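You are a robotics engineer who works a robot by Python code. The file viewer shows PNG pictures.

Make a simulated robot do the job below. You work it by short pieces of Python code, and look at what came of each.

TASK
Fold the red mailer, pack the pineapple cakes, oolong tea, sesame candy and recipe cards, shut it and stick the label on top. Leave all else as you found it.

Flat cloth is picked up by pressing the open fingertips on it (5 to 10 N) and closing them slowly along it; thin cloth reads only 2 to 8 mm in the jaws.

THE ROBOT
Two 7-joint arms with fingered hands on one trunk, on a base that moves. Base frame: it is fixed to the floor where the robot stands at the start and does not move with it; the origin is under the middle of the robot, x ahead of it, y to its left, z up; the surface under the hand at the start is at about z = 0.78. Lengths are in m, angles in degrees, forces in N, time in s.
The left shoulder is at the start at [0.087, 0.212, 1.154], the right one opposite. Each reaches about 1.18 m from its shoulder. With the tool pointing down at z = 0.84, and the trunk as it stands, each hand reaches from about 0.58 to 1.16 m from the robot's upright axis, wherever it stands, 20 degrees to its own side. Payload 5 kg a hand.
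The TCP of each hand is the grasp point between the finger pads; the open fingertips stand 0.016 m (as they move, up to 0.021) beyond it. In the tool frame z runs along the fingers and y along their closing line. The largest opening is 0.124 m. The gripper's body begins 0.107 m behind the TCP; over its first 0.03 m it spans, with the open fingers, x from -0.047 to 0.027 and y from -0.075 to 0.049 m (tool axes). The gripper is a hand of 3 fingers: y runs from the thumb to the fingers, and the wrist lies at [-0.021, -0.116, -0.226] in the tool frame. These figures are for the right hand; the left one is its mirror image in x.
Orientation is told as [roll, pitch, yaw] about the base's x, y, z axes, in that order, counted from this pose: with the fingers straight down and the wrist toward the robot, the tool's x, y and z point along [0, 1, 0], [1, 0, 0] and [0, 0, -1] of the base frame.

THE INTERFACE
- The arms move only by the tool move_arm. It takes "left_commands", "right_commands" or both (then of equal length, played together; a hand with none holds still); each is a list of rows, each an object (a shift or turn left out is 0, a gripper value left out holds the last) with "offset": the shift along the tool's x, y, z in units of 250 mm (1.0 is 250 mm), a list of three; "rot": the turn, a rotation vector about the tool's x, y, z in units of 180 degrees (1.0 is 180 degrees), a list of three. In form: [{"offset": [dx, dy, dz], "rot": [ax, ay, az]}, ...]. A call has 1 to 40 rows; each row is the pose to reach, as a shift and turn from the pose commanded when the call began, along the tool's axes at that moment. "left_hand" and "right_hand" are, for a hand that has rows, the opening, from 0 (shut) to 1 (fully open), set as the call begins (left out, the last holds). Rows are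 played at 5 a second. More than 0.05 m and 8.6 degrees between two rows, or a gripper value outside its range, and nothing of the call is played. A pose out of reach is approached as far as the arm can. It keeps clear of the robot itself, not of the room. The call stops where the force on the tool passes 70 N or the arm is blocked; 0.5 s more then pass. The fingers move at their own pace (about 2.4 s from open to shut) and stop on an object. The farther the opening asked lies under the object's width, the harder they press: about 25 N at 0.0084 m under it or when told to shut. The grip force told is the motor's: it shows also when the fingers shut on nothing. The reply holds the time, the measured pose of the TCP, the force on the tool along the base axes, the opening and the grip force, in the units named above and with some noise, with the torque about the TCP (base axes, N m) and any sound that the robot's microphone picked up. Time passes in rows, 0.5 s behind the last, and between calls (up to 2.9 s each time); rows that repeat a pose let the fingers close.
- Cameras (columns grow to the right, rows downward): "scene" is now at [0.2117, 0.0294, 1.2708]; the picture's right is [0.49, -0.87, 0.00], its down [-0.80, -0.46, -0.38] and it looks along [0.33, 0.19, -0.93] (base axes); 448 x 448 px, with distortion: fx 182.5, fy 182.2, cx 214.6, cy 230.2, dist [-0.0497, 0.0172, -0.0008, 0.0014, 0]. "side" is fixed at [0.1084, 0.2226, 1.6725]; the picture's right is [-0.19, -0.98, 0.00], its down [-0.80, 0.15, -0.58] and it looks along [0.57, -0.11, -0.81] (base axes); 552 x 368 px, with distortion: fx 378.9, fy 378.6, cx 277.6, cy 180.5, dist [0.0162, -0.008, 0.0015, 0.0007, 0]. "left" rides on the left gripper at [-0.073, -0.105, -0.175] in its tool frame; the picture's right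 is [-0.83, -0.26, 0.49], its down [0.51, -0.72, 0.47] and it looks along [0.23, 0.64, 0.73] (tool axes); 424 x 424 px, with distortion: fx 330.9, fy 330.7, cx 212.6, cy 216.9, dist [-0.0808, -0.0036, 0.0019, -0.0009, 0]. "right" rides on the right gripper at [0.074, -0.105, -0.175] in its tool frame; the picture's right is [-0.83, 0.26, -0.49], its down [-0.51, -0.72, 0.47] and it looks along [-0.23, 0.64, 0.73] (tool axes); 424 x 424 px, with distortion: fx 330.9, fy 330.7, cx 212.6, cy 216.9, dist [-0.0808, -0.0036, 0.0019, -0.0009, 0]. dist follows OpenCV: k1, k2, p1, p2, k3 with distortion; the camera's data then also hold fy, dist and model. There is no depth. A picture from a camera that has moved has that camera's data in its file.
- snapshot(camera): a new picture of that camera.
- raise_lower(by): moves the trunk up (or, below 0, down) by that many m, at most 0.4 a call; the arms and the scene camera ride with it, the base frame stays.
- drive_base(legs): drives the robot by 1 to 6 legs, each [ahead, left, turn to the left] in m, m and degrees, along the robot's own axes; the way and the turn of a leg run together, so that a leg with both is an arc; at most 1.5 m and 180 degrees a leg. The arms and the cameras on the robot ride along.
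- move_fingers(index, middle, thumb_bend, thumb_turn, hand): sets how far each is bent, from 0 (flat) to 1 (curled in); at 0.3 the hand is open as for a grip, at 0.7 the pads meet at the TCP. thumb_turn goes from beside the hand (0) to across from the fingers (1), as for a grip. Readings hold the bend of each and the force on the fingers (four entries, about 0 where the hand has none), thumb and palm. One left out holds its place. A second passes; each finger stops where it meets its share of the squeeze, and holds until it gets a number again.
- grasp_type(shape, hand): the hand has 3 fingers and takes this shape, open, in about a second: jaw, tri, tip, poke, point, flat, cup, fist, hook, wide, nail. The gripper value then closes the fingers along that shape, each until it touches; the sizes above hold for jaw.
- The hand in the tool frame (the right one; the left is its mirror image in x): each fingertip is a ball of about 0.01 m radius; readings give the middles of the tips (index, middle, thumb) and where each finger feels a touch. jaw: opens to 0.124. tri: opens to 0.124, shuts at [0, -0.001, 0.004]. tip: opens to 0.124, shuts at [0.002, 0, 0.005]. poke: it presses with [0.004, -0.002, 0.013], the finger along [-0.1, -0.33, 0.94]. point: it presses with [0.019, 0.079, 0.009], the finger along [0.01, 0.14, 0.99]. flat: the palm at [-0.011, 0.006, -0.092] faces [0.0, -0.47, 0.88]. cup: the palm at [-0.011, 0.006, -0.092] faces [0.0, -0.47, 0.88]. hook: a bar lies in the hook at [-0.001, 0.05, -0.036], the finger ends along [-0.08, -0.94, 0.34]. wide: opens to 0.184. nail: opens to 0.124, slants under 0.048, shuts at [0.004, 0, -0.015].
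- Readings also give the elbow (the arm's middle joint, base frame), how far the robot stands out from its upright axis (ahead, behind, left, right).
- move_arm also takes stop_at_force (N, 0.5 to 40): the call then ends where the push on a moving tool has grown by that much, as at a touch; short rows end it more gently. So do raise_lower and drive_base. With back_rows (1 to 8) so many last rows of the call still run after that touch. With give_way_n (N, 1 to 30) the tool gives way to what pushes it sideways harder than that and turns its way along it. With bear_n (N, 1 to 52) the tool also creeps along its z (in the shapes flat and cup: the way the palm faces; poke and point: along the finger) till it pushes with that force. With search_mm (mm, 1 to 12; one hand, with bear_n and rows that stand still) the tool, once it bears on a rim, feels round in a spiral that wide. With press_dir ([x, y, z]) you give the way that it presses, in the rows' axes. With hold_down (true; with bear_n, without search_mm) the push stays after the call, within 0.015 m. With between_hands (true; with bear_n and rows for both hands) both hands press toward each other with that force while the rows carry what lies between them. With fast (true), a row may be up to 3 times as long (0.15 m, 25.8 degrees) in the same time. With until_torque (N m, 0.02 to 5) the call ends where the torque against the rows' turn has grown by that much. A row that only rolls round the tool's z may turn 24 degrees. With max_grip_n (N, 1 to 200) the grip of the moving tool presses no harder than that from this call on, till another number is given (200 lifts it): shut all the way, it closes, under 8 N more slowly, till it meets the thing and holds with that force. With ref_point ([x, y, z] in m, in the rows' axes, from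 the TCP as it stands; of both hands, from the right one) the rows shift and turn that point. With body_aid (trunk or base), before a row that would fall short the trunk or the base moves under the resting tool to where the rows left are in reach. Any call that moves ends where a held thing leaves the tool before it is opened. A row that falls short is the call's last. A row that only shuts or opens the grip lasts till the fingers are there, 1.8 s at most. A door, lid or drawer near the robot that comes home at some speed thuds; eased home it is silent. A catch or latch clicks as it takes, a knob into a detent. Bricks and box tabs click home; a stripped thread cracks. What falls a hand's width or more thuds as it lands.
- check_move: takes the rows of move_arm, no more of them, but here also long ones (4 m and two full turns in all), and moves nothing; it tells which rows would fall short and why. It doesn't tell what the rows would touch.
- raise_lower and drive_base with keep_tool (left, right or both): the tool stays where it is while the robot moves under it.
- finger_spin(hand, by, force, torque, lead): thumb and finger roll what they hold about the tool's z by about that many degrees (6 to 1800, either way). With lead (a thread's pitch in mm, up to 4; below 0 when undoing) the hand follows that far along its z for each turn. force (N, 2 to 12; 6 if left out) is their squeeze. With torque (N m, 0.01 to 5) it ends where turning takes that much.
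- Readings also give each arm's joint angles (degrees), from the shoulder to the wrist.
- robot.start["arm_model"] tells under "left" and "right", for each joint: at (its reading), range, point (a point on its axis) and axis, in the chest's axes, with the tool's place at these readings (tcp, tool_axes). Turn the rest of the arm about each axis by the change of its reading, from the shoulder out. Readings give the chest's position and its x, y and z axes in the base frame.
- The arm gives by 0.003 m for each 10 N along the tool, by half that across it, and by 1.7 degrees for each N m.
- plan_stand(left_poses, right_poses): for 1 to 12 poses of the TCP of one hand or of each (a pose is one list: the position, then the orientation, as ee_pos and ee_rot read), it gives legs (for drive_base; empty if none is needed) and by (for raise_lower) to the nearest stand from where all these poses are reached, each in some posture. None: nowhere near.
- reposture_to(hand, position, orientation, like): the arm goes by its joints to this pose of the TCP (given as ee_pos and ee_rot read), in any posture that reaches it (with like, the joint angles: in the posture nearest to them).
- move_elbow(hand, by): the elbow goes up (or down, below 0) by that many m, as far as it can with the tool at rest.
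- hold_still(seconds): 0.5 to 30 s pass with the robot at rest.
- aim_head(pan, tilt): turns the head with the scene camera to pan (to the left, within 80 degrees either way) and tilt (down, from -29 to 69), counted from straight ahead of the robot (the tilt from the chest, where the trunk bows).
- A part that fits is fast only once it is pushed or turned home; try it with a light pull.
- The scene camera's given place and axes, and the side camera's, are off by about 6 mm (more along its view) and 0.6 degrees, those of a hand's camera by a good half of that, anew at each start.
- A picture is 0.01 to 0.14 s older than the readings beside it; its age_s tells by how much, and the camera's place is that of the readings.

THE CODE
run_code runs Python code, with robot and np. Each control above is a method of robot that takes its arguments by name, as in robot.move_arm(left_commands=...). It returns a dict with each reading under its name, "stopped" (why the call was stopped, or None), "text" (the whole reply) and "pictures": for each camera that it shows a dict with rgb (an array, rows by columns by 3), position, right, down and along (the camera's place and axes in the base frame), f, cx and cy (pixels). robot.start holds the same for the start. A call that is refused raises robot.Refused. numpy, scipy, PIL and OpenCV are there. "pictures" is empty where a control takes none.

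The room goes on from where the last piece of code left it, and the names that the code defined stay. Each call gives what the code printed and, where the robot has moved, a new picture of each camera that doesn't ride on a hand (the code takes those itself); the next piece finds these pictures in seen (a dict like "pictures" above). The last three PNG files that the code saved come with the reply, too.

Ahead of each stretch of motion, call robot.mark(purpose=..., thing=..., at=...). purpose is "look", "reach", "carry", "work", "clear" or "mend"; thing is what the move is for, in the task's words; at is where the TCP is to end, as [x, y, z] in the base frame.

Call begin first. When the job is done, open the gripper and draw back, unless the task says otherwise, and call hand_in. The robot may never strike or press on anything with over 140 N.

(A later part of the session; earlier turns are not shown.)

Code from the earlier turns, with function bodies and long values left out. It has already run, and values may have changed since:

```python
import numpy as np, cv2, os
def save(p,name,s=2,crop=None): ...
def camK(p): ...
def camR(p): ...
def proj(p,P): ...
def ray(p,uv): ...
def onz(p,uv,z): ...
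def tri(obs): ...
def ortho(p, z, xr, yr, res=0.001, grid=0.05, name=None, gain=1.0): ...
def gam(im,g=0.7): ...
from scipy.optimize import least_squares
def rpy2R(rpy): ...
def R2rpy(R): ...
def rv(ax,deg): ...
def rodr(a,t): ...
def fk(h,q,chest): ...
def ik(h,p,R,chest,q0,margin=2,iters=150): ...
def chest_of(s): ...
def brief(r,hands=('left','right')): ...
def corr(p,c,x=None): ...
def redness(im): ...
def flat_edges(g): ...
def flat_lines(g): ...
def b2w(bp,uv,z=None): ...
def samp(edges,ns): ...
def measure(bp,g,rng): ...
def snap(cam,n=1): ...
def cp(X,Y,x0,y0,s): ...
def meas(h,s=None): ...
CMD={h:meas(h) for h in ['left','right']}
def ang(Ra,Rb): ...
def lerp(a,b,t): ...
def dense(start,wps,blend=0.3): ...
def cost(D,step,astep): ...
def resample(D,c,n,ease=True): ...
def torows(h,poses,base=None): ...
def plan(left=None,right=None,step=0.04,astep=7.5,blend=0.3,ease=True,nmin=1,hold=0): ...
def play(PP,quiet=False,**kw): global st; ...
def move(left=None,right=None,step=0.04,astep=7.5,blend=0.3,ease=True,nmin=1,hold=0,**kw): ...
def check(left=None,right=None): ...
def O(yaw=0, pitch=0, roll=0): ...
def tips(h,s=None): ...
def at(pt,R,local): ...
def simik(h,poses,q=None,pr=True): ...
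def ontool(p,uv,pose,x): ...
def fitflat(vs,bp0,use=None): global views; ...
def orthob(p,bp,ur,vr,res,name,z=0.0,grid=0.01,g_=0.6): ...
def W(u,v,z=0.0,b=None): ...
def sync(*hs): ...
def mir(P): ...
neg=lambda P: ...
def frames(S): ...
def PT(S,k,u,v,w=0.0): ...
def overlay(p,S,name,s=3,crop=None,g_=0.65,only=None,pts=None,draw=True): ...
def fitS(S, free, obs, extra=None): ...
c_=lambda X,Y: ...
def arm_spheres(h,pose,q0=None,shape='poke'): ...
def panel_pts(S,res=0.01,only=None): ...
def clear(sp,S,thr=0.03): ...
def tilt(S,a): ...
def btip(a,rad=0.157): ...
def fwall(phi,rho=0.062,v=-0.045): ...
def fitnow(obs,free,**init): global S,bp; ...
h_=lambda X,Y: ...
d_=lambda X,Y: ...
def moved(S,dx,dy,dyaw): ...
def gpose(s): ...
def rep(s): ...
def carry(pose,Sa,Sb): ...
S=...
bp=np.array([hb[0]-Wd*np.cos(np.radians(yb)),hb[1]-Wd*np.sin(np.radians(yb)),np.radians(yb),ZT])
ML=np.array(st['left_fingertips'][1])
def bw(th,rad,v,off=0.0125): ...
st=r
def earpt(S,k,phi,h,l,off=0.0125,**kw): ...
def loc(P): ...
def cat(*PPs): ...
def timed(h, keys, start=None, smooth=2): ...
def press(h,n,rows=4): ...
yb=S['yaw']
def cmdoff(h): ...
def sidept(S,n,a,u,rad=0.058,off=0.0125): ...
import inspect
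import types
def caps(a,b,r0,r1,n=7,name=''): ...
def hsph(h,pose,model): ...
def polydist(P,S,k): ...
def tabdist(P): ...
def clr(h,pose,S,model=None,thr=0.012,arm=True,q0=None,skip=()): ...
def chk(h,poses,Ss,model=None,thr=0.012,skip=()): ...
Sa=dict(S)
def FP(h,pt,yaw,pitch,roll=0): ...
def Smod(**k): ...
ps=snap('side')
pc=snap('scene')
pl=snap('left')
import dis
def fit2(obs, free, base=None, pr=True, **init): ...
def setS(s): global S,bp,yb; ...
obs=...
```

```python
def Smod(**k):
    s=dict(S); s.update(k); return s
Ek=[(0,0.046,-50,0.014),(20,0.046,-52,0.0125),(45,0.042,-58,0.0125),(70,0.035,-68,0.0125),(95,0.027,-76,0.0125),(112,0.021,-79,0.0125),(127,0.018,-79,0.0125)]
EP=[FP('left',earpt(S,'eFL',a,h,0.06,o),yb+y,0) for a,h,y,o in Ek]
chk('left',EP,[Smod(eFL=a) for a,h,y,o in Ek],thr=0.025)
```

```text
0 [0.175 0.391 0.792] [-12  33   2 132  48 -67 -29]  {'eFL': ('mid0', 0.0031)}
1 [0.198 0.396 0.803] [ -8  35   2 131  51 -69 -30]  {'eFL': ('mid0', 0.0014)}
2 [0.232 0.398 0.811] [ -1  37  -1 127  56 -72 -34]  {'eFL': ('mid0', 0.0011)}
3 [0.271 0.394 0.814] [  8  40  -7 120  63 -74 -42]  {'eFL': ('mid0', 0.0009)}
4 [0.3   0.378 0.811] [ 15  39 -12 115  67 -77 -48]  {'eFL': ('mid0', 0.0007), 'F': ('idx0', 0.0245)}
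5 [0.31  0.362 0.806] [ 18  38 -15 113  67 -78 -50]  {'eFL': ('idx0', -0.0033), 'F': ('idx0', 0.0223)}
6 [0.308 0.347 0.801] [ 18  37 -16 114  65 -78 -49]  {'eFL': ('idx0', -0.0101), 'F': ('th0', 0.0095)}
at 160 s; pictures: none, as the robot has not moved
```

```python
Ek=[(0,0.046,-50,0.014),(20,0.046,-53,0.0125),(45,0.042,-61,0.0125),(70,0.035,-73,0.0125),(95,0.027,-85,0.0125),(112,0.021,-92,0.0125),(125,0.018,-96,0.0125)]
EP=[FP('left',earpt(S,'eFL',a,h,0.06,o),yb+y,0) for a,h,y,o in Ek]
chk('left',EP[4:],[Smod(eFL=a) for a,h,y,o in Ek[4:]],thr=0.025)
robot.mark(purpose='work',thing='front left ear of the red mailer',at=list(map(float,EP[-1][0])))
play({'left':timed('left',list(zip([2,4,7,10,13,15,17],EP)))})
ps=snap('side'); pl=snap('left')
overlay(ps,Smod(eFL=125),'a.png',s=4,crop=(130,100,460,368))
overlay(pl,Smod(eFL=125),'b.png',s=2)
print({k:st[k] for k in st if 'right' in k and ('force' in k or 'press' in k)})
```

```text
0 [0.319 0.385 0.811] [ 21  39 -15 110  72 -81 -57]  {'eFL': ('mid0', 0.0008)}
1 [0.339 0.37  0.806] [ 26  38 -19 106  73 -84 -63]  {'eFL': ('mid0', 0.0006)}
2 [0.346 0.357 0.801] [ 28  36 -21 104  73 -86 -66]  {'eFL': ('idx0', 0.0002), 'F': ('idx0', 0.0211)}
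t 163.5 stopped: None
left pos [0.3463, 0.3584, 0.8021] rot [0.3, -0.1, -92.7] F [-0.3, 1.3, 0.1] T [-0.09, 0.05, 0.04] gap 0.0001 gf 0.1 ff [1.3, 0.0, 0.0, 0.1, 0.0, 0.0] 
   q [27.9, 36.2, -20.7, 103.7, 73.2, -86.0, -65.8] elbow [-0.0326, 0.6356, 0.9691]
  >> left joints allow a turn about the tool's z of: [150.0, -210.0]
{'right_ft_force': [0.1, -2.6, 13.6], 'right_still pressing with': 14, 'right_gripper_force': 0.0, 'right_finger forces': [0.0, 13.8, 0.0, 0.0, 0.0, 0.0]}
at 163 s; pictures: scene, side, a.png, b.png
```

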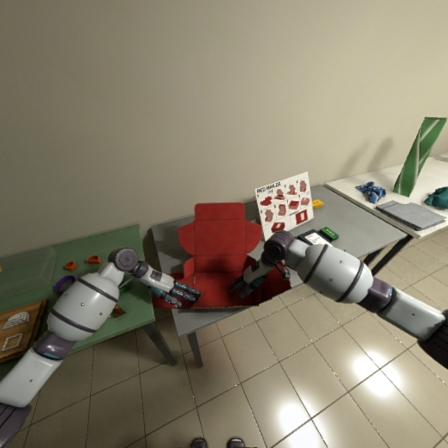

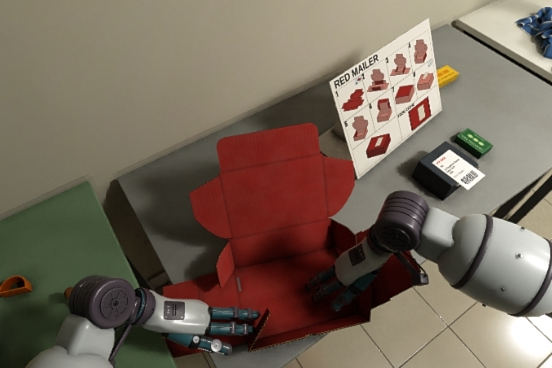

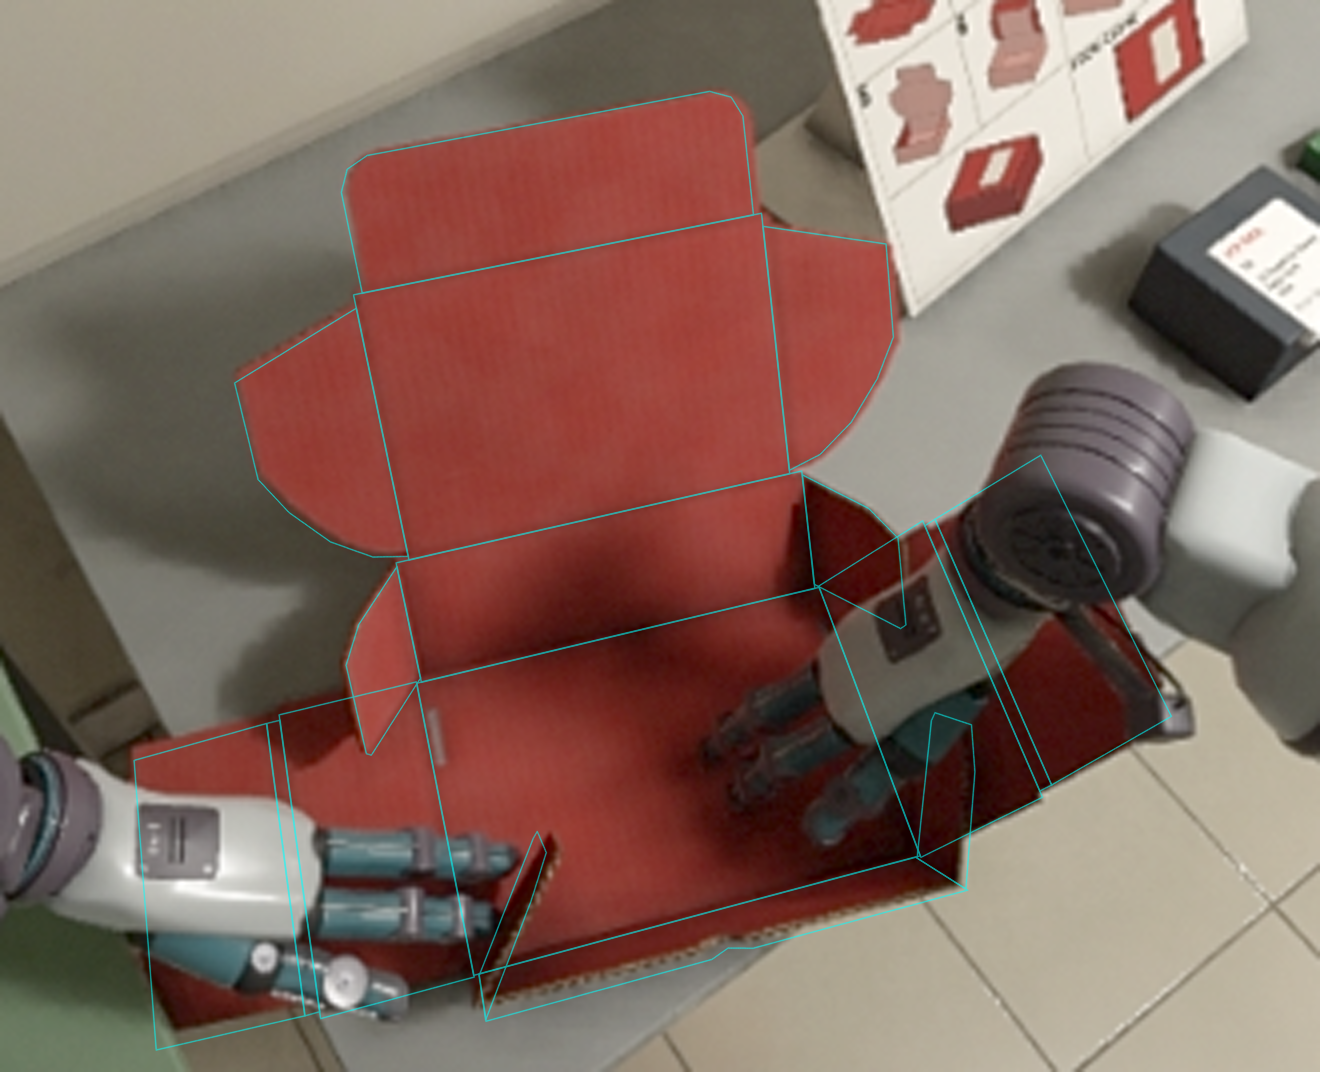

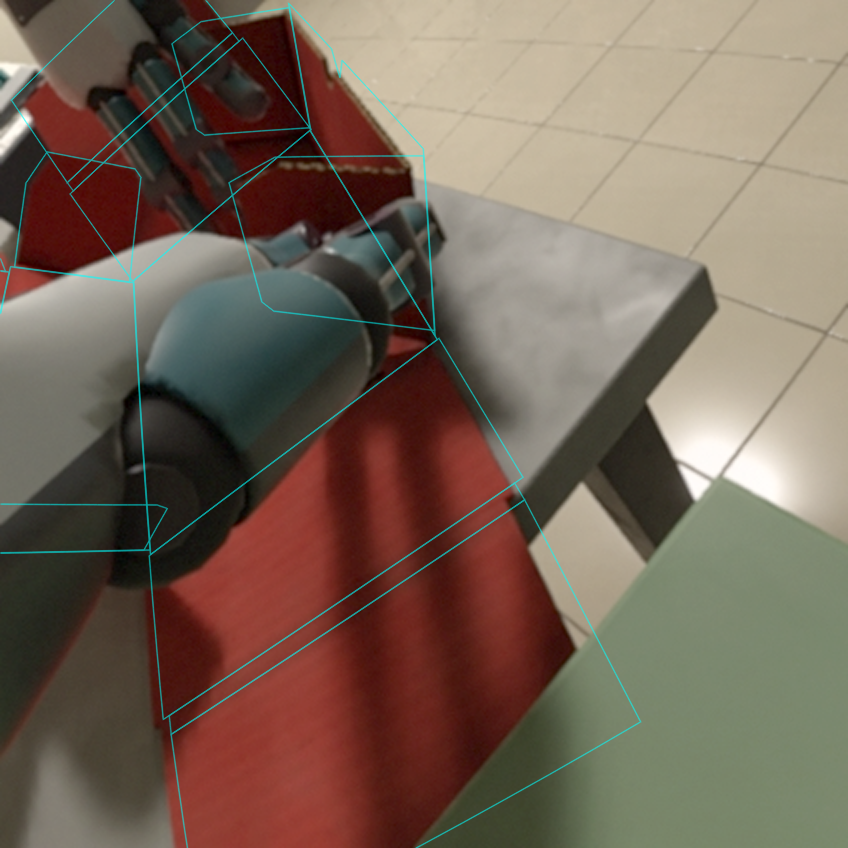

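```python
obs=[(ps,d_(133,749),'IL',0.081,0.3015),(ps,d_(962,884),'F',-0.1696,-0.1273),(ps,d_(236,376),'WL',0.305,0.1935),(ps,d_(889,244),'WR',0.305,-0.1935),(ps,d_(1039,794),'SR',-0.0875,-0.2145),(ps,d_(436,738),'base',0.0465,0.1235),(ps,d_(476,1004),'F',-0.1696,0.1273),(pl,h_(508,494),'SL',-0.0875,0.2145),(pl,h_(156,725),'SL',0.0875,0.2145),(pl,h_(411,166),'F',-0.1696,0.1273),(pl,h_(286,12),'F',-0.1696,-0.1273)]
setS(fit2(obs,['x','y','yaw','F','B','SR'],eFL=127))
print('grey corner',onz(pl,h_(706,266),0.78),onz(pl,h_(516,492),0.78))
print('green corner',onz(pl,h_(722,478),0.823),onz(pl,h_(420,846),0.823),onz(pl,h_(846,546),0.823))
def gapc(P):
    c,s=np.cos(np.radians(22.7)),np.sin(np.radians(22.7))
    P=np.ravel(P); return np.round([(P[0]-0.211)*c+(P[1]-0.295)*s,-(P[0]-0.211)*s+(P[1]-0.295)*c],4)
for P in (onz(pl,h_(706,266),0.78),onz(pl,h_(516,492),0.78),onz(pl,h_(722,478),0.823),onz(pl,h_(420,846),0.823),PT(S,'IL',-0.081,0.3015)): print(gapc(P))
```

```text
{'x': 0.4105, 'y': 0.1269, 'yaw': 2.3077, 'F': 62.0003, 'B': 55.7804, 'SR': 43.1706} res [-0.2, -0.5, -0.6, 0.2, -0.2, -0.1, 0.2, -0.2, -0.0, 0.3, 0.1, -1.3, 0.3, 1.1, 0.4, -0.3, -2.6, 1.2, -0.3, -1.8, -0.6, -2.7]
grey corner [[0.21196119 0.29759093 0.78      ]] [[0.31239586 0.3371459  0.78      ]]
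green corner [[0.25940733 0.39241317 0.823     ]] [[0.36098274 0.43436624 0.823     ]] [[0.24748497 0.41993818 0.823     ]]
[0.0019 0.002 ]
[ 0.1098 -0.0002]
[0.0822 0.0712]
[0.1921 0.0707]
[0.1483 0.0787]
at 163 s; pictures: none, as the robot has not moved
```

```python
sync('right')
pR,RR=CMD['right']; pL,RL=CMD['left']
tR=(pR+np.array([0,-0.038,0.0]),RR)
S3=dict(S); S3['y']-=0.038
tL=FP('left',earpt(S3,'eFL',108,0.022,0.06),yb-90,0)
print(tL[0]-pL)
robot.mark(purpose='mend',thing='red mailer, slid clear of the green table',at=list(map(float,tR[0])))
play({'left':timed('left',[(8,tL)]),'right':timed('right',[(8,tR)])})
ps=snap('side'); pl=snap('left')
S3['eFL']=108
overlay(ps,S3,'a.png',s=4,crop=(130,100,460,368))
overlay(pl,S3,'b.png',s=2)
```

```text
[-0.00469211 -0.01959833  0.00540243]
t 165.5 stopped: None
left pos [0.3438, 0.3387, 0.8084] rot [0.3, -0.2, -87.5] F [1.0, 0.4, -0.1] T [-0.01, -0.02, 0.03] gap 0.0001 gf 0.0 ff [0.1, 0.3, 0.0, 0.1, 0.1, 0.0] 
   q [26.3, 34.8, -19.6, 106.9, 69.8, -84.5, -59.6] elbow [-0.0466, 0.6263, 0.9573]
right pos [0.3762, -0.0744, 0.8203] rot [0.0, 23.4, 84.1] F [-0.2, 3.2, 11.9] T [1.51, -0.29, 0.12] gap 0.1191 gf 0.0 ff [0.0, 10.8, 0.1, 0.0, 0.1, 0.1] 
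   q [52.8, 48.7, -55.7, 106.1, 65.4, -79.5, -37.3] elbow [0.0746, -0.3977, 1.0863]
  >> left joints allow a turn about the tool's z of: [160.0, -120.0]
  >> right joints allow a turn about the tool's z of: [210.0, -170.0]
at 165 s; pictures: scene, side, a.png, b.png
```

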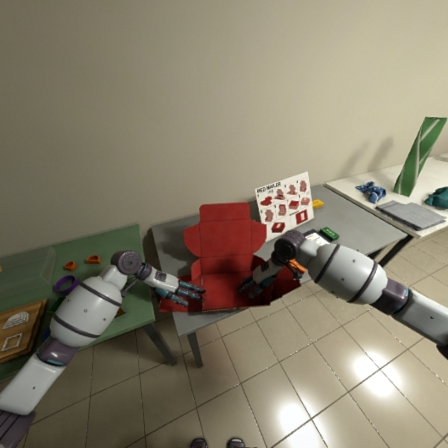

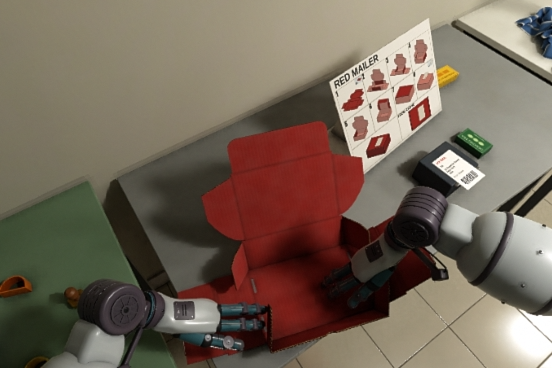

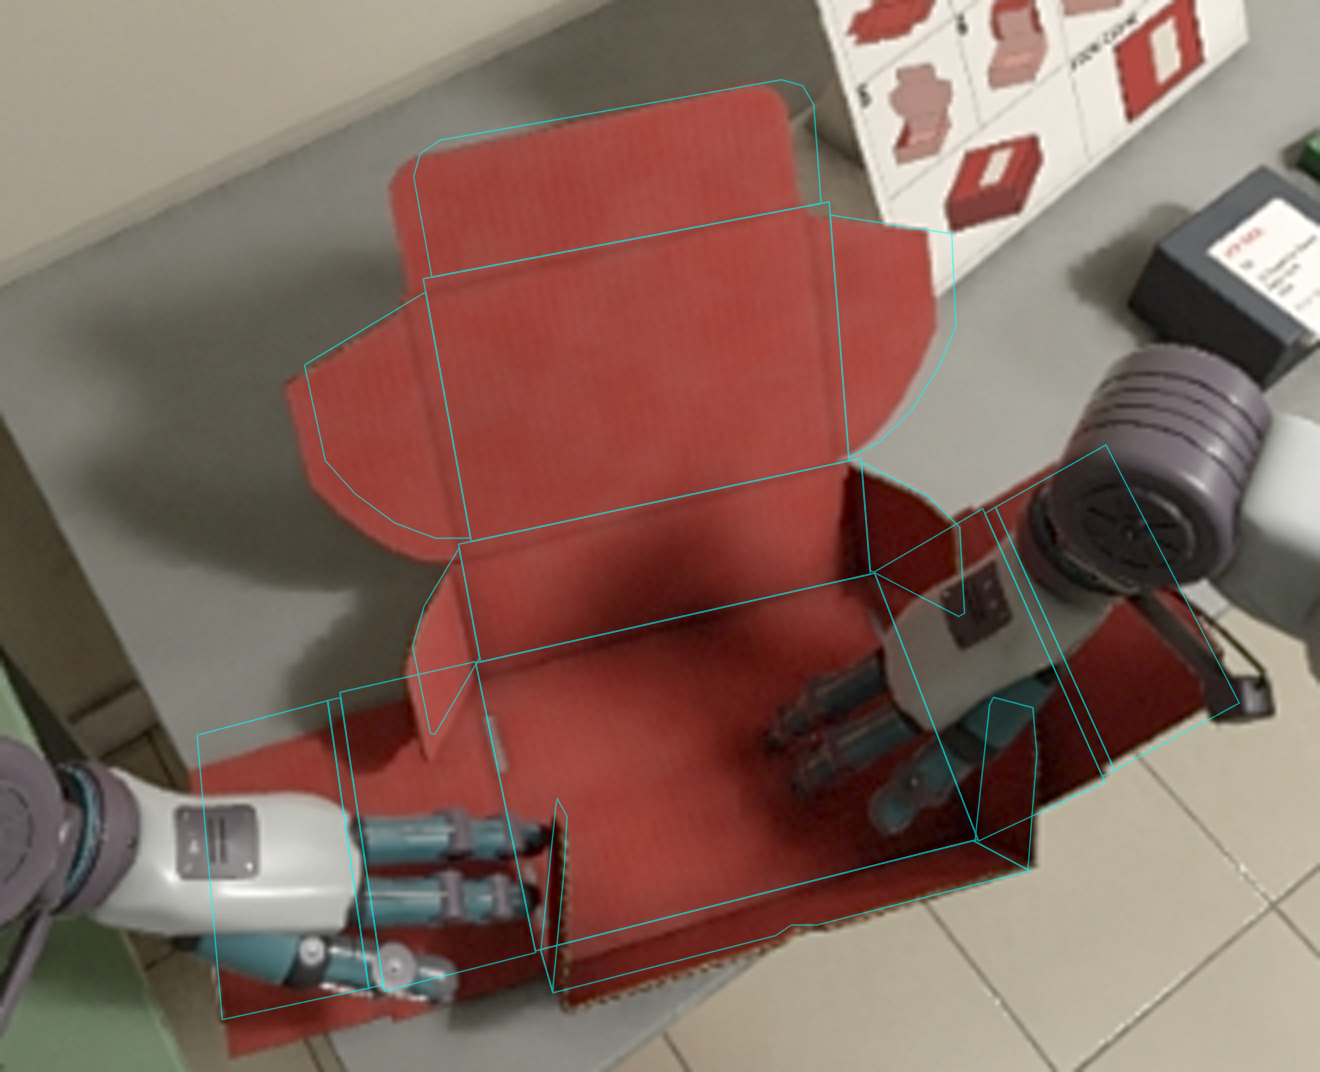

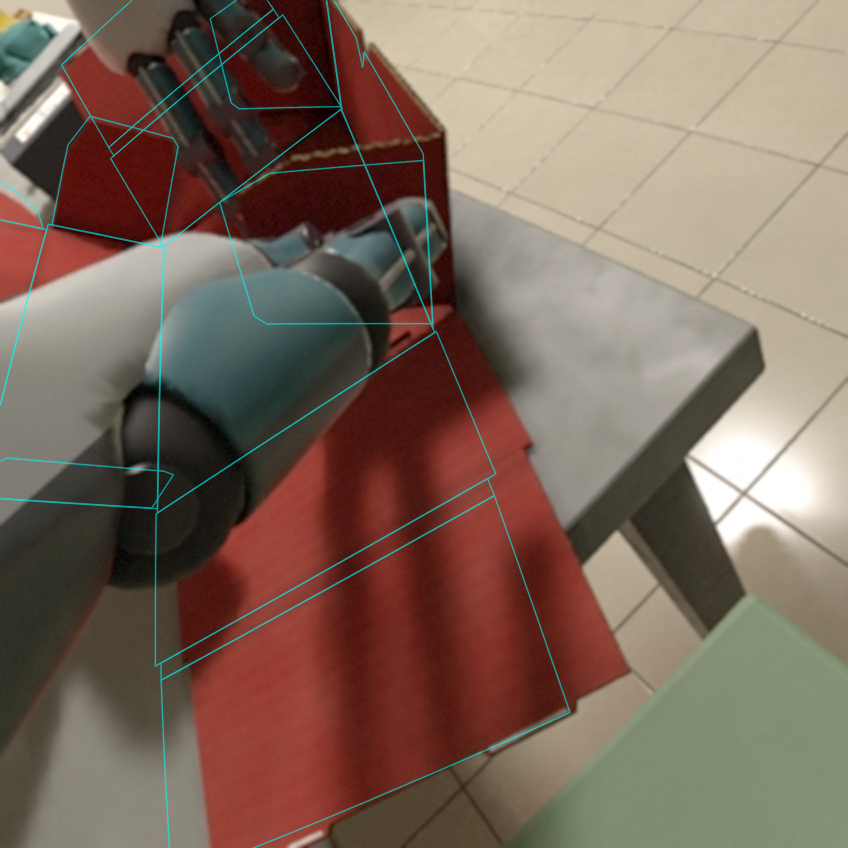

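```python
obs=[(ps,d_(190,772),'IL',0.081,0.3015),(ps,d_(230,1058),'IL',-0.081,0.3015),(ps,d_(1035,866),'F',-0.1696,-0.1273),(ps,d_(286,386),'WL',0.305,0.1935),(ps,d_(926,232),'WR',0.305,-0.1935),(ps,d_(497,744),'base',0.0465,0.1235),(ps,d_(564,1010),'F',-0.1696,0.1273),(pl,h_(533,445),'SL',-0.0875,0.2145),(pl,h_(629,670),'IL',-0.081,0.3015),(pl,h_(444,130),'F',-0.1696,0.1273),(ps,d_(1106,773),'SR',-0.0875,-0.2145)]
setS(fit2(obs,['x','y','yaw','F','B','SR'],base=S3))
C=np.ravel(PT(S,'IL',-0.081,0.3015)); print(C,gapc(C),gapc(onz(pl,h_(629,670),0.7825)),gapc(onz(pl,h_(750,597),0.823)),gapc(onz(pl,h_(754,328),0.78)))
print(gapc(PT(S,'IL',-0.082,0.27)))
print(loc(tips('right')))
```

```text
{'x': 0.4044, 'y': 0.09, 'yaw': 5.1493, 'F': 63.0328, 'B': 54.0751, 'SR': 43.6954} res [0.3, -0.4, 0.3, 0.4, 0.4, -0.3, 0.2, 0.3, -0.1, -0.5, 0.0, -0.6, 0.8, 0.7, -0.8, -0.2, 0.6, 1.2, -0.3, -0.7, -0.0, 0.4]
[0.29662194 0.38304597 0.7825    ] [0.113  0.0482] [0.1128 0.0475] [0.0805 0.0687] [ 0.0005 -0.0003]
[0.1025 0.0185]
[[-0.036 -0.04   0.02 ]
 [-0.003 -0.038  0.008]
 [-0.076 -0.066  0.063]]
at 165 s; pictures: none, as the robot has not moved
```

```python
c22,s22=np.cos(np.radians(22.7)),np.sin(np.radians(22.7))
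def G_(a,b,z): return np.array([0.211+a*c22-b*s22,0.295+a*s22+b*c22,z])
def tabdist(P):
    out={}
    a=(P[0]-0.211)*c22+(P[1]-0.295)*s22; b=-(P[0]-0.211)*s22+(P[1]-0.295)*c22
    out['grey']=np.linalg.norm([max(0,-a),max(0,b),max(0,P[2]-0.78,0.75-P[2])])
    out['green']=np.linalg.norm([max(0,0.081-a),max(0,0.0695-b),max(0,P[2]-0.823,0.788-P[2])])
    for n,cc,rr in (('stamp1',(0.467,0.603,0.845),0.03),('stamp2',(0.276,0.523,0.845),0.03),('ring',(0.38,0.52,0.83),0.05),('candy',(0.524,-0.243,0.775),0.05),('disp',(0.66,-0.37,0.81),0.1)):
        out[n]=np.linalg.norm(P-np.array(cc))-rr
    return out
S['eFL']=66
K1=[FP('left',earpt(S,'eFL',80,0.035,0.06),yb-80,0),
    FP('left',W(-0.075,0.195,0.07),yb-62,-1),
    FP('left',W(-0.105,0.25,0.072),yb-28,-3),
    FP('left',G_(0.075,0.046,0.828),12,-5),
    FP('left',G_(0.083,0.050,0.795),22.7,-6)]
chk('left',K1,[Smod(eFL=80)]+[S]*4,thr=0.025)
K2=[FP('left',G_(0.094,0.0505,0.768),22.7,-6),FP('left',G_(0.106,0.0505,0.760),22.7,-6),FP('left',G_(0.122,0.0505,0.761),22.7,-6)]
chk('left',K2,S,thr=0.025)
FL2=caps((-0.0153,0.1312,-0.0234),(-0.0155,0.04,-0.088),0.010,0.013,30,'mid')+caps((0.0162,0.1186,-0.03),(0.016,0.035,-0.09),0.010,0.013,30,'idx')
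def wallpose(Sang,hd,pit,u,rad):
    a=(Sang,0.14*Sang,0.09*Sang); Sx=Smod(SL=a[0],TL=a[1],IL=a[2])
    for off in np.arange(0.05,0.005,-0.0005):
        P=FP('left',sidept(S,'L',a,u,rad,off),yb+hd,pit)
        d=min(polydist(c,Sx,'IL')-r for n,c,r in hsph('left',P,FL2))
        if d<0.0003: break
    return P,Sx,off
WK=[(10,16,-5,-0.066,0.076),(21,8,-3,-0.062,0.071),(33,-12,0,-0.055,0.065),(46,-36,3,-0.042,0.06),(60,-58,6,-0.028,0.056),(77,-77,8,-0.012,0.055),(99,-88,8,0.0,0.055)]
K3=[wallpose(*w) for w in WK]
print([round(k[2],4) for k in K3],[np.round(loc(k[0][0]+k[0][1]@ML),3).tolist() for k in K3])
chk('left',[k[0] for k in K3],[k[1] for k in K3],thr=0.025)
```

```text
0 [0.29  0.357 0.816] [ 15  38 -13 117  65 -79 -47]  {'eFL': ('mid0', 0.0009)}
1 [0.227 0.379 0.831] [  1  39  -4 129  55 -73 -30]  {}
2 [0.15  0.366 0.837] [-13   9   8 142  25 -83 -19] ERR 0.012 {}
3 [0.136 0.323 0.815] [-17   2  -8 142 -13 -81  18] ERR 0.015 {'green': ('mid0', 0.015)}
4 [0.152 0.308 0.785] [-16  -4 -10 139 -22 -80  24]  {'IL': ('mid0', 0.0195), 'green': ('mid0', 0.0099), 'grey': ('idx0', 0.0187)}
0 [0.162 0.312 0.758] [-15  -3  -9 135 -21 -77  27]  {'IL': ('idx0', 0.0088), 'green': ('mid2', 0.0109), 'grey': ('idx0', 0.0086)}
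1 [0.173 0.317 0.75 ] [-14  -2  -8 133 -20 -77  27]  {'IL': ('idx0', 0.0057), 'green': ('mid2', 0.0096), 'grey': ('idx1', 0.0081)}
2 [0.188 0.323 0.751] [-12  -2  -7 132 -19 -78  26]  {'IL': ('idx1', -0.0066), 'green': ('mid3', 0.0076), 'grey': ('idx1', 0.0081), 'SL': ('th0', 0.0173), 'TL': ('th0', 0.018)}
[np.float64(0.044), np.float64(0.046), np.float64(0.0395), np.float64(0.0295), np.float64(0.0185), np.float64(0.012), np.float64(0.012)] [[[-0.066, 0.305, -0.011]], [[-0.062, 0.3, 0.023]], [[-0.055, 0.282, 0.063]], [[-0.042, 0.251, 0.101]], [[-0.028, 0.209, 0.129]], [[-0.012, 0.157, 0.146]], [[-0.0, 0.095, 0.144]]]
0 [0.193 0.325 0.759] [-11  -1  -8 133 -18 -78  25]  {'green': ('mid4', 0.0095), 'IL': ('idx2', -0.0), 'grey': ('idx0', 0.0051), 'SL': ('th0', 0.0116), 'TL': ('th0', 0.011)}
1 [0.191 0.338 0.788] [-12   4  -7 137 -11 -78  20]  {'green': ('mid2', 0.0135), 'IL': ('idx2', 0.0001), 'grey': ('idx0', 0.0242)}
2 [0.193 0.366 0.822] [-12  18  -2 140  10 -74   8]  {'IL': ('idx1', 0.0001)}
3 [0.221 0.389 0.853] [ -8  34   2 137  38 -68  -7]  {'IL': ('idx0', -0.0001)}
4 [0.268 0.388 0.874] [  3  44  -3 129  62 -65 -26]  {'IL': ('idx0', 0.0001)}
5 [0.324 0.36  0.886] [ 20  45 -14 118  77 -71 -44]  {'IL': ('mid0', 0.0002)}
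6 [0.365 0.308 0.884] [ 32  39 -23 110  79 -78 -51]  {'IL': ('mid0', 0.0)}
at 165 s; pictures: none, as the robot has not moved
```

```python
K1=[FP('left',earpt(S,'eFL',80,0.032,0.06),yb-80,0),
    FP('left',W(-0.062,0.192,0.048),yb-64,2),
    FP('left',W(-0.072,0.235,0.032),yb-36,3),
    FP('left',W(-0.082,0.27,0.026),yb-8,1),
    FP('left',G_(0.092,0.049,0.805),16,-3),
    FP('left',G_(0.087,0.050,0.787),22.7,-6)]
chk('left',K1,[Smod(eFL=80)]+[S]*5,thr=0.025)
r=robot.check_move(left_commands=torows(CMD['left'],K1+K2)) if False else None
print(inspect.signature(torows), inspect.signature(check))
print(check(left=K1+K2+[k[0] for k in K3]))
```

```text
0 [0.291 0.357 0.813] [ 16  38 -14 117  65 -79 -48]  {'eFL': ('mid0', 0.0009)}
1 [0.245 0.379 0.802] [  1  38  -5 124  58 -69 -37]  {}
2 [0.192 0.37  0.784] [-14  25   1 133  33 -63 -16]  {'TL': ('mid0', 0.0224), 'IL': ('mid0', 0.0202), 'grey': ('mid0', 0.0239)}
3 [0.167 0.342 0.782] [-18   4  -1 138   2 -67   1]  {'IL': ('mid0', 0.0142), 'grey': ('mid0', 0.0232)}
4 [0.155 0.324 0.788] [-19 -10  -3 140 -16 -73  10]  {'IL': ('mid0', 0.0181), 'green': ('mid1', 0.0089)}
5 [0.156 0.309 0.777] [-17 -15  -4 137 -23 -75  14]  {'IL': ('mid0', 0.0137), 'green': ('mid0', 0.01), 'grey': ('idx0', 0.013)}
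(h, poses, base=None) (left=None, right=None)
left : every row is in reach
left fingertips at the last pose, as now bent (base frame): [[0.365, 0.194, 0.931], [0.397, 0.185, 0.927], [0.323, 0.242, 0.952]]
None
at 165 s; pictures: scene, side
```

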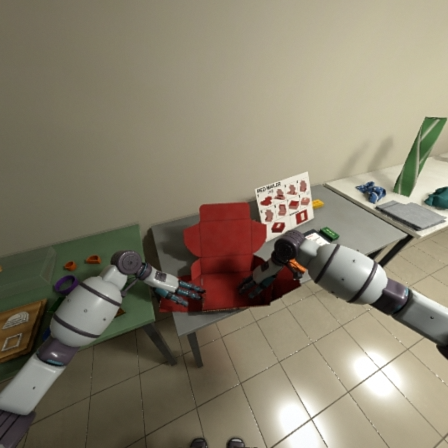

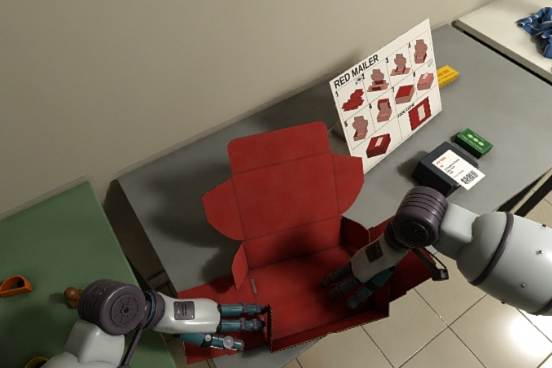

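```python
press('right',14,rows=2)
K1[4]=FP('left',G_(0.088,0.040,0.808),15,-3)
K1[5]=FP('left',G_(0.084,0.049,0.792),22.7,-6)
robot.mark(purpose='reach',thing='left side wall of the red mailer',at=list(map(float,K1[-1][0])))
play({'left':timed('left',list(zip([3,6,10,14,18,21],K1)))})
ps=snap('side'); pl=snap('left'); pc=snap('scene')
overlay(ps,S,'a.png',s=4,crop=(130,100,460,368))
overlay(pl,S,'b.png',s=2)
overlay(pc,S,'c.png',s=8,crop=(120,270,230,380))
print([gapc(t) for t in tips('left')],tips('left')[:,2])
```

```text
t 166.4 stopped: None
right pos [0.3776, -0.0751, 0.8193] rot [-0.3, 23.1, 84.1] F [-1.1, 0.9, 13.6] T [1.7, -0.32, 0.13] gap 0.1191 gf 0.0 ff [0.0, 13.3, 0.1, 0.0, 0.0, 0.0] 
   q [52.6, 48.9, -55.5, 106.1, 65.6, -79.1, -37.5] elbow [0.0736, -0.4008, 1.0877]
  >> right joints allow a turn about the tool's z of: [210.0, -170.0]
t 171.0 stopped: None
left pos [0.1538, 0.3065, 0.7828] rot [-0.3, 6.0, 23.1] F [-0.3, -0.2, 0.8] T [0.0, 0.03, -0.01] gap 0.0001 gf 0.1 ff [0.1, 0.0, 0.1, 0.1, 0.0, 0.1] 
   q [-13.0, 8.4, -16.1, 138.2, -19.9, -84.8, 38.4] elbow [-0.3449, 0.4198, 0.9077]
  >> left joints allow a turn about the tool's z of: [320.0, -10.0]
[array([0.0737, 0.0179]), array([0.085 , 0.0498]), array([ 0.0275, -0.0175])] [0.79982857 0.79232071 0.83315261]
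at 171 s; pictures: scene, side, a.png, b.png, c.png
```

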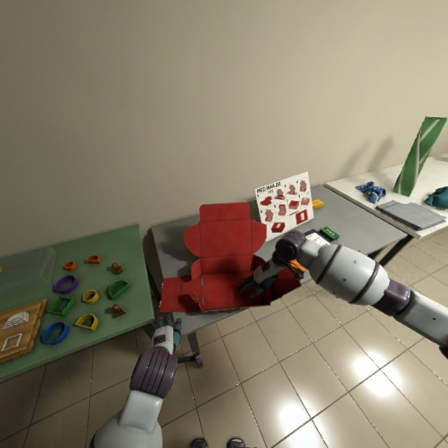

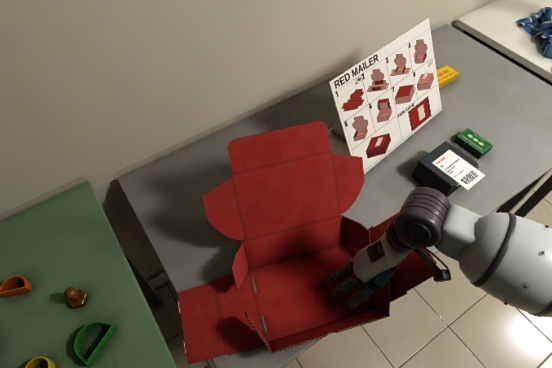

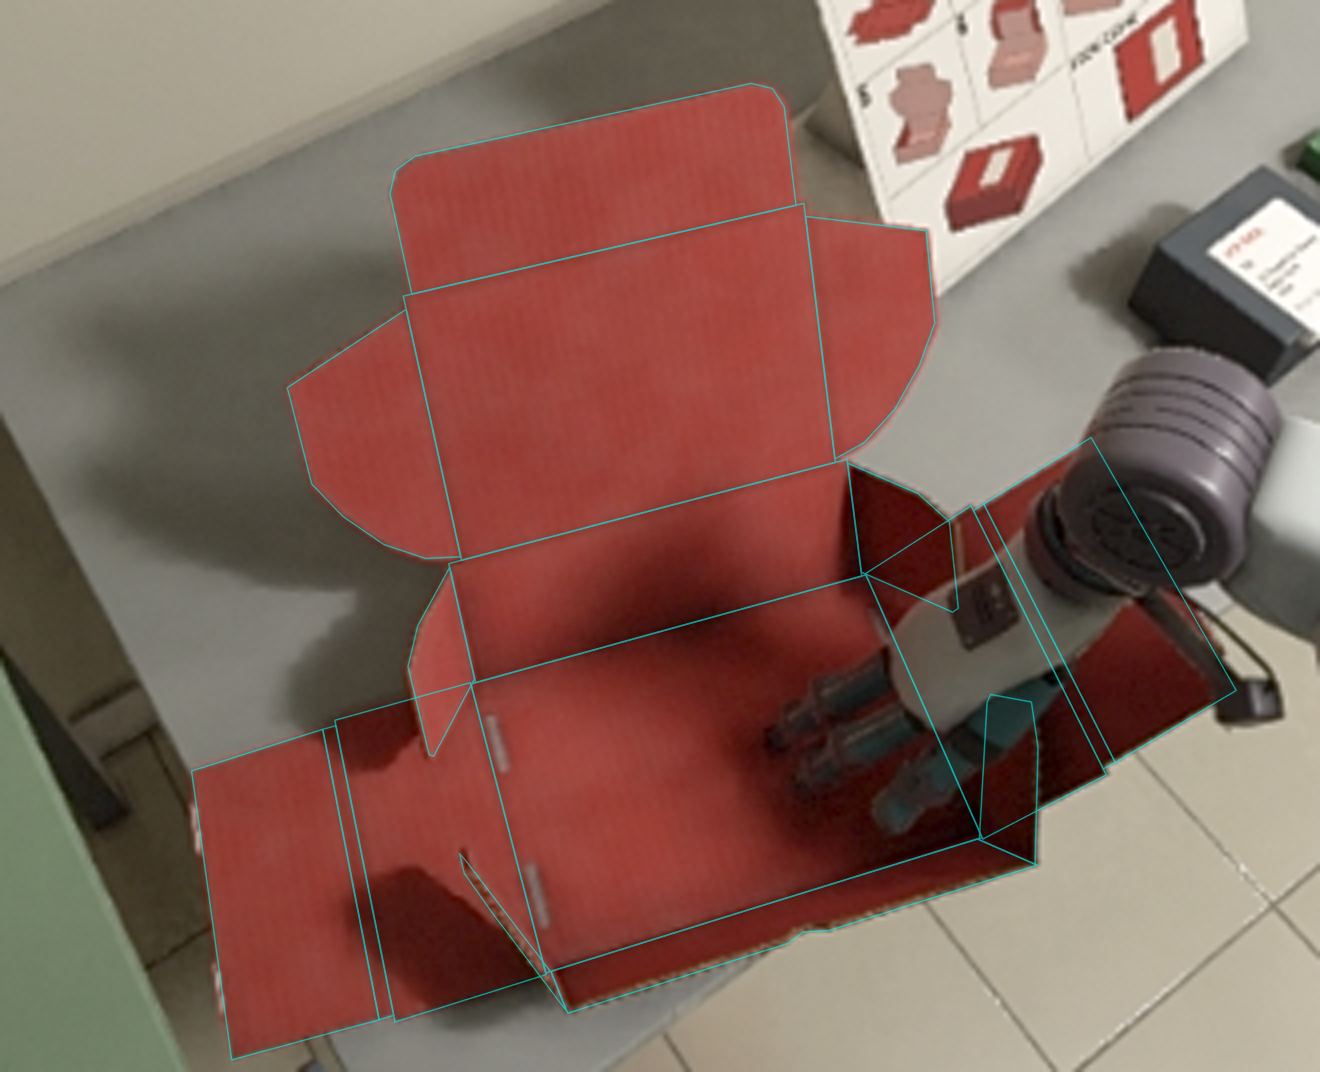

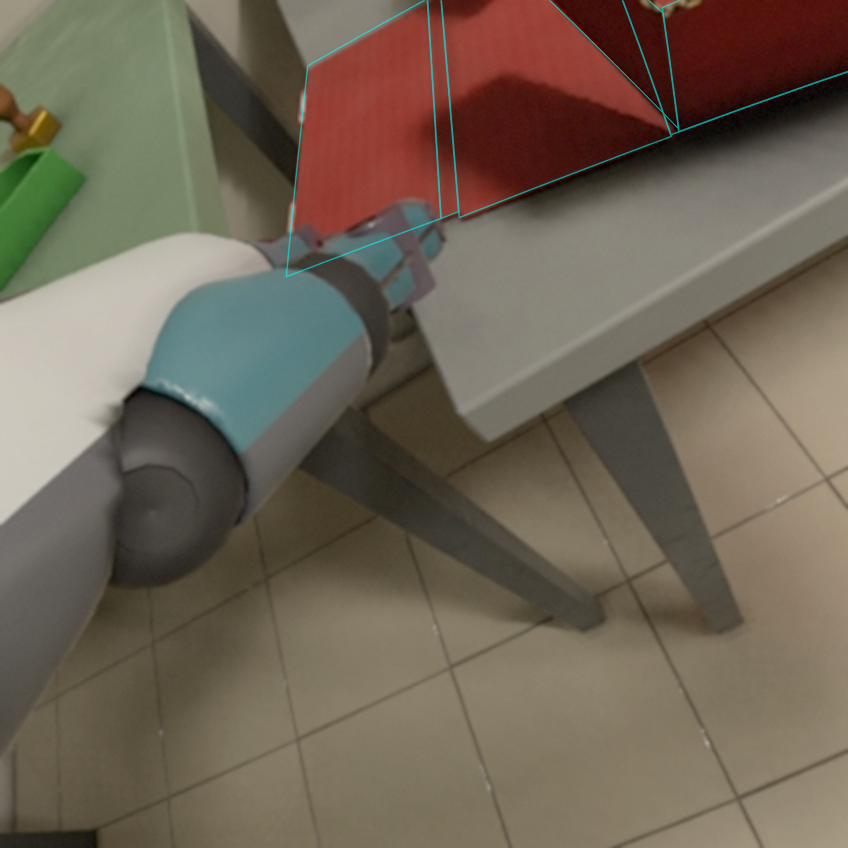

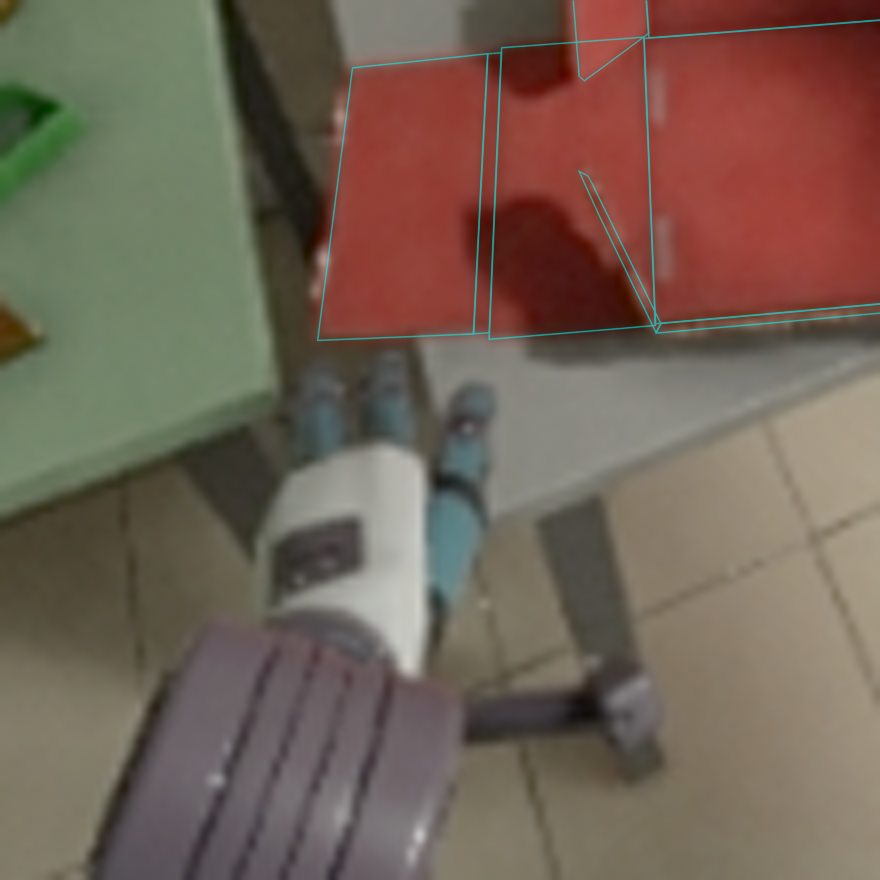

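```python
K2=[FP('left',G_(0.092,0.0505,0.769),22.7,-6),FP('left',G_(0.104,0.0505,0.760),22.7,-6),FP('left',G_(0.124,0.0505,0.762),22.7,-6),FP('left',G_(0.131,0.0495,0.779),22,-5)]
robot.mark(purpose='work',thing='left side wall of the red mailer',at=list(map(float,K3[-1][0][0])))
play({'left':timed('left',list(zip([4,7,11,14],K2)))},stop_at_force=7)
ps=snap('side'); pl=snap('left')
overlay(ps,K3[0][1],'a.png',s=4,crop=(130,100,460,368))
overlay(pl,K3[0][1],'b.png',s=2)
```

```text
t 174.6 stopped: None
left pos [0.1957, 0.3264, 0.7678] rot [-0.2, 4.9, 22.3] F [-0.1, 0.1, -1.1] T [-0.05, 0.06, 0.03] gap 0.1191 gf 0.1 ff [0.8, 0.1, 0.0, 0.1, 0.0, 0.0] 
   q [-7.9, 13.2, -15.5, 133.7, -15.3, -84.1, 40.9] elbow [-0.3027, 0.4611, 0.8966]
  >> left joints allow a turn about the tool's z of: [310.0, -20.0]
at 175 s; pictures: scene, side, a.png, b.png
```

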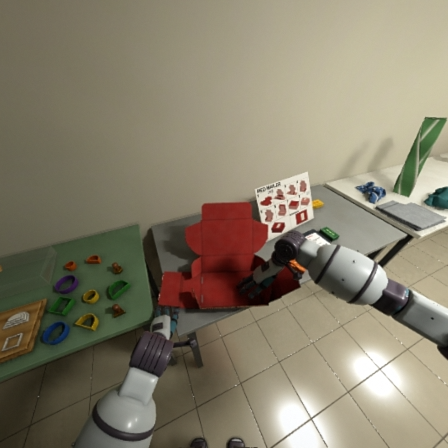

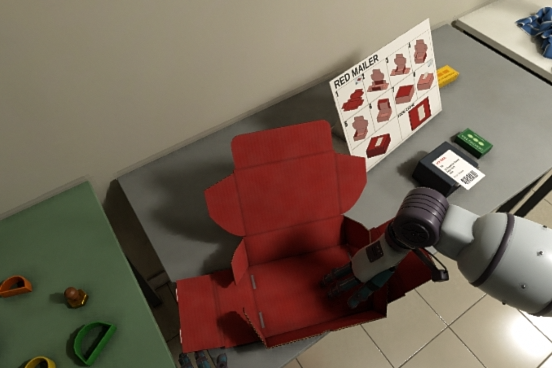

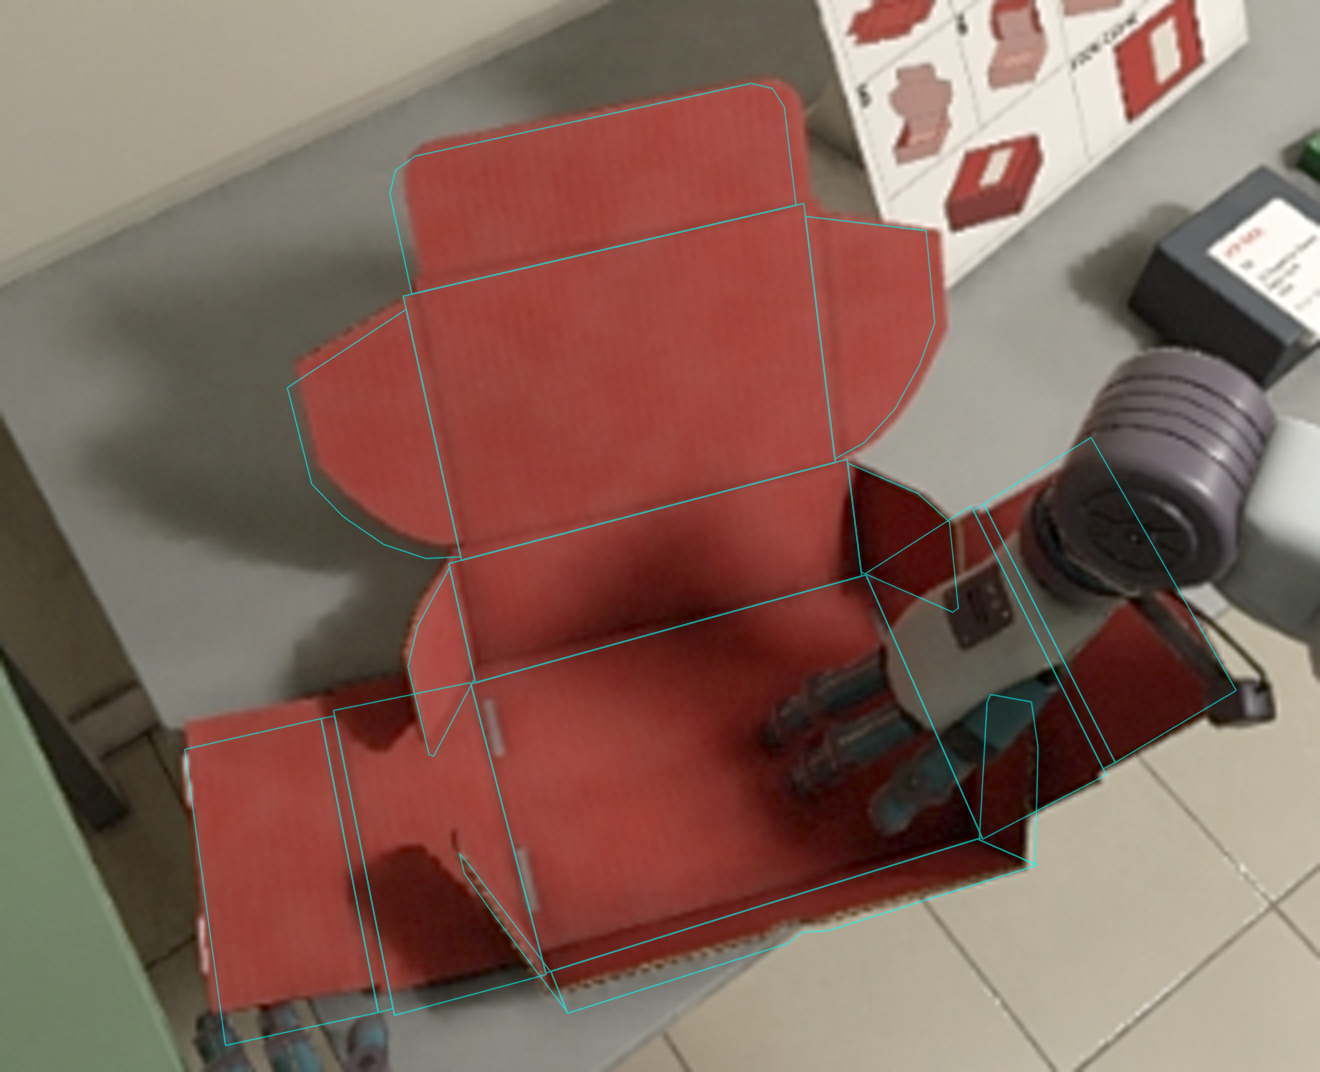

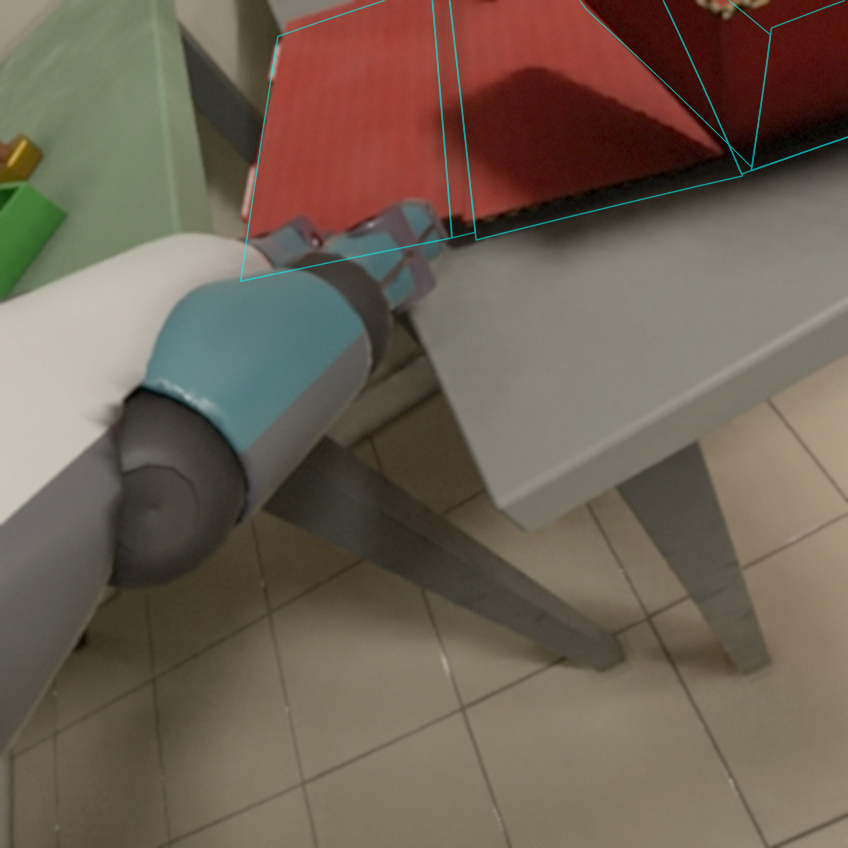

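```python
obs=[(ps,d_(186,722),'IL',0.081,0.3015),(ps,d_(213,1010),'IL',-0.081,0.3015),(ps,d_(1028,868),'F',-0.1696,-0.1273),(ps,d_(295,368),'WL',0.305,0.1935),(ps,d_(939,233),'WR',0.305,-0.1935),(ps,d_(494,728),'base',0.0465,0.1235),(ps,d_(528,881),'base',-0.0465,0.1235),(ps,d_(552,993),'F',-0.1696,0.1273),(pl,h_(467,221),'SL',-0.0875,0.2145),(pl,h_(724,156),'SL',-0.0875,0.1302),(pl,h_(287,21),'IL',0.081,0.3015),(ps,d_(1101,778),'SR',-0.0875,-0.2145)]
setS(fit2(obs,['x','y','yaw','F','B','SR','SL','IL'],SL=8,TL=1))
print(loc(tips('left')),loc(PT(S,'IL',-0.081,0.3015)),loc(PT(S,'IL',-0.082,0.27)))
print({k:st[k] for k in st if 'right' in k and ('force' in k or 'press' in k)},st['left_touch'])
```

```text
{'x': 0.4101, 'y': 0.0907, 'yaw': 3.1097, 'F': 62.663, 'B': 54.9115, 'SR': 43.7378, 'SL': 7.8111, 'IL': 4.1843} res [0.1, 0.2, 0.6, 1.2, -0.1, -0.6, 0.3, 0.1, 0.3, -0.7, 0.4, -0.7, 0.6, -0.5, 0.3, 0.5, -0.0, -0.0, -0.9, 0.4, 0.3, -0.3, 0.0, -0.0]
[[-0.083  0.271  0.005]
 [-0.081  0.306 -0.003]
 [-0.114  0.224  0.037]] [[-0.081  0.299  0.03 ]] [[-0.082  0.268  0.023]]
{'right_ft_force': [0.8, -1.1, 13.5], 'right_still pressing with': 14, 'right_gripper_force': 0.0, 'right_finger forces': [0.0, 12.8, 0.0, 0.0, 0.1, 0.1]} [[-0.0203, 0.116, -0.0459], None, None]
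at 175 s; pictures: none, as the robot has not moved
```

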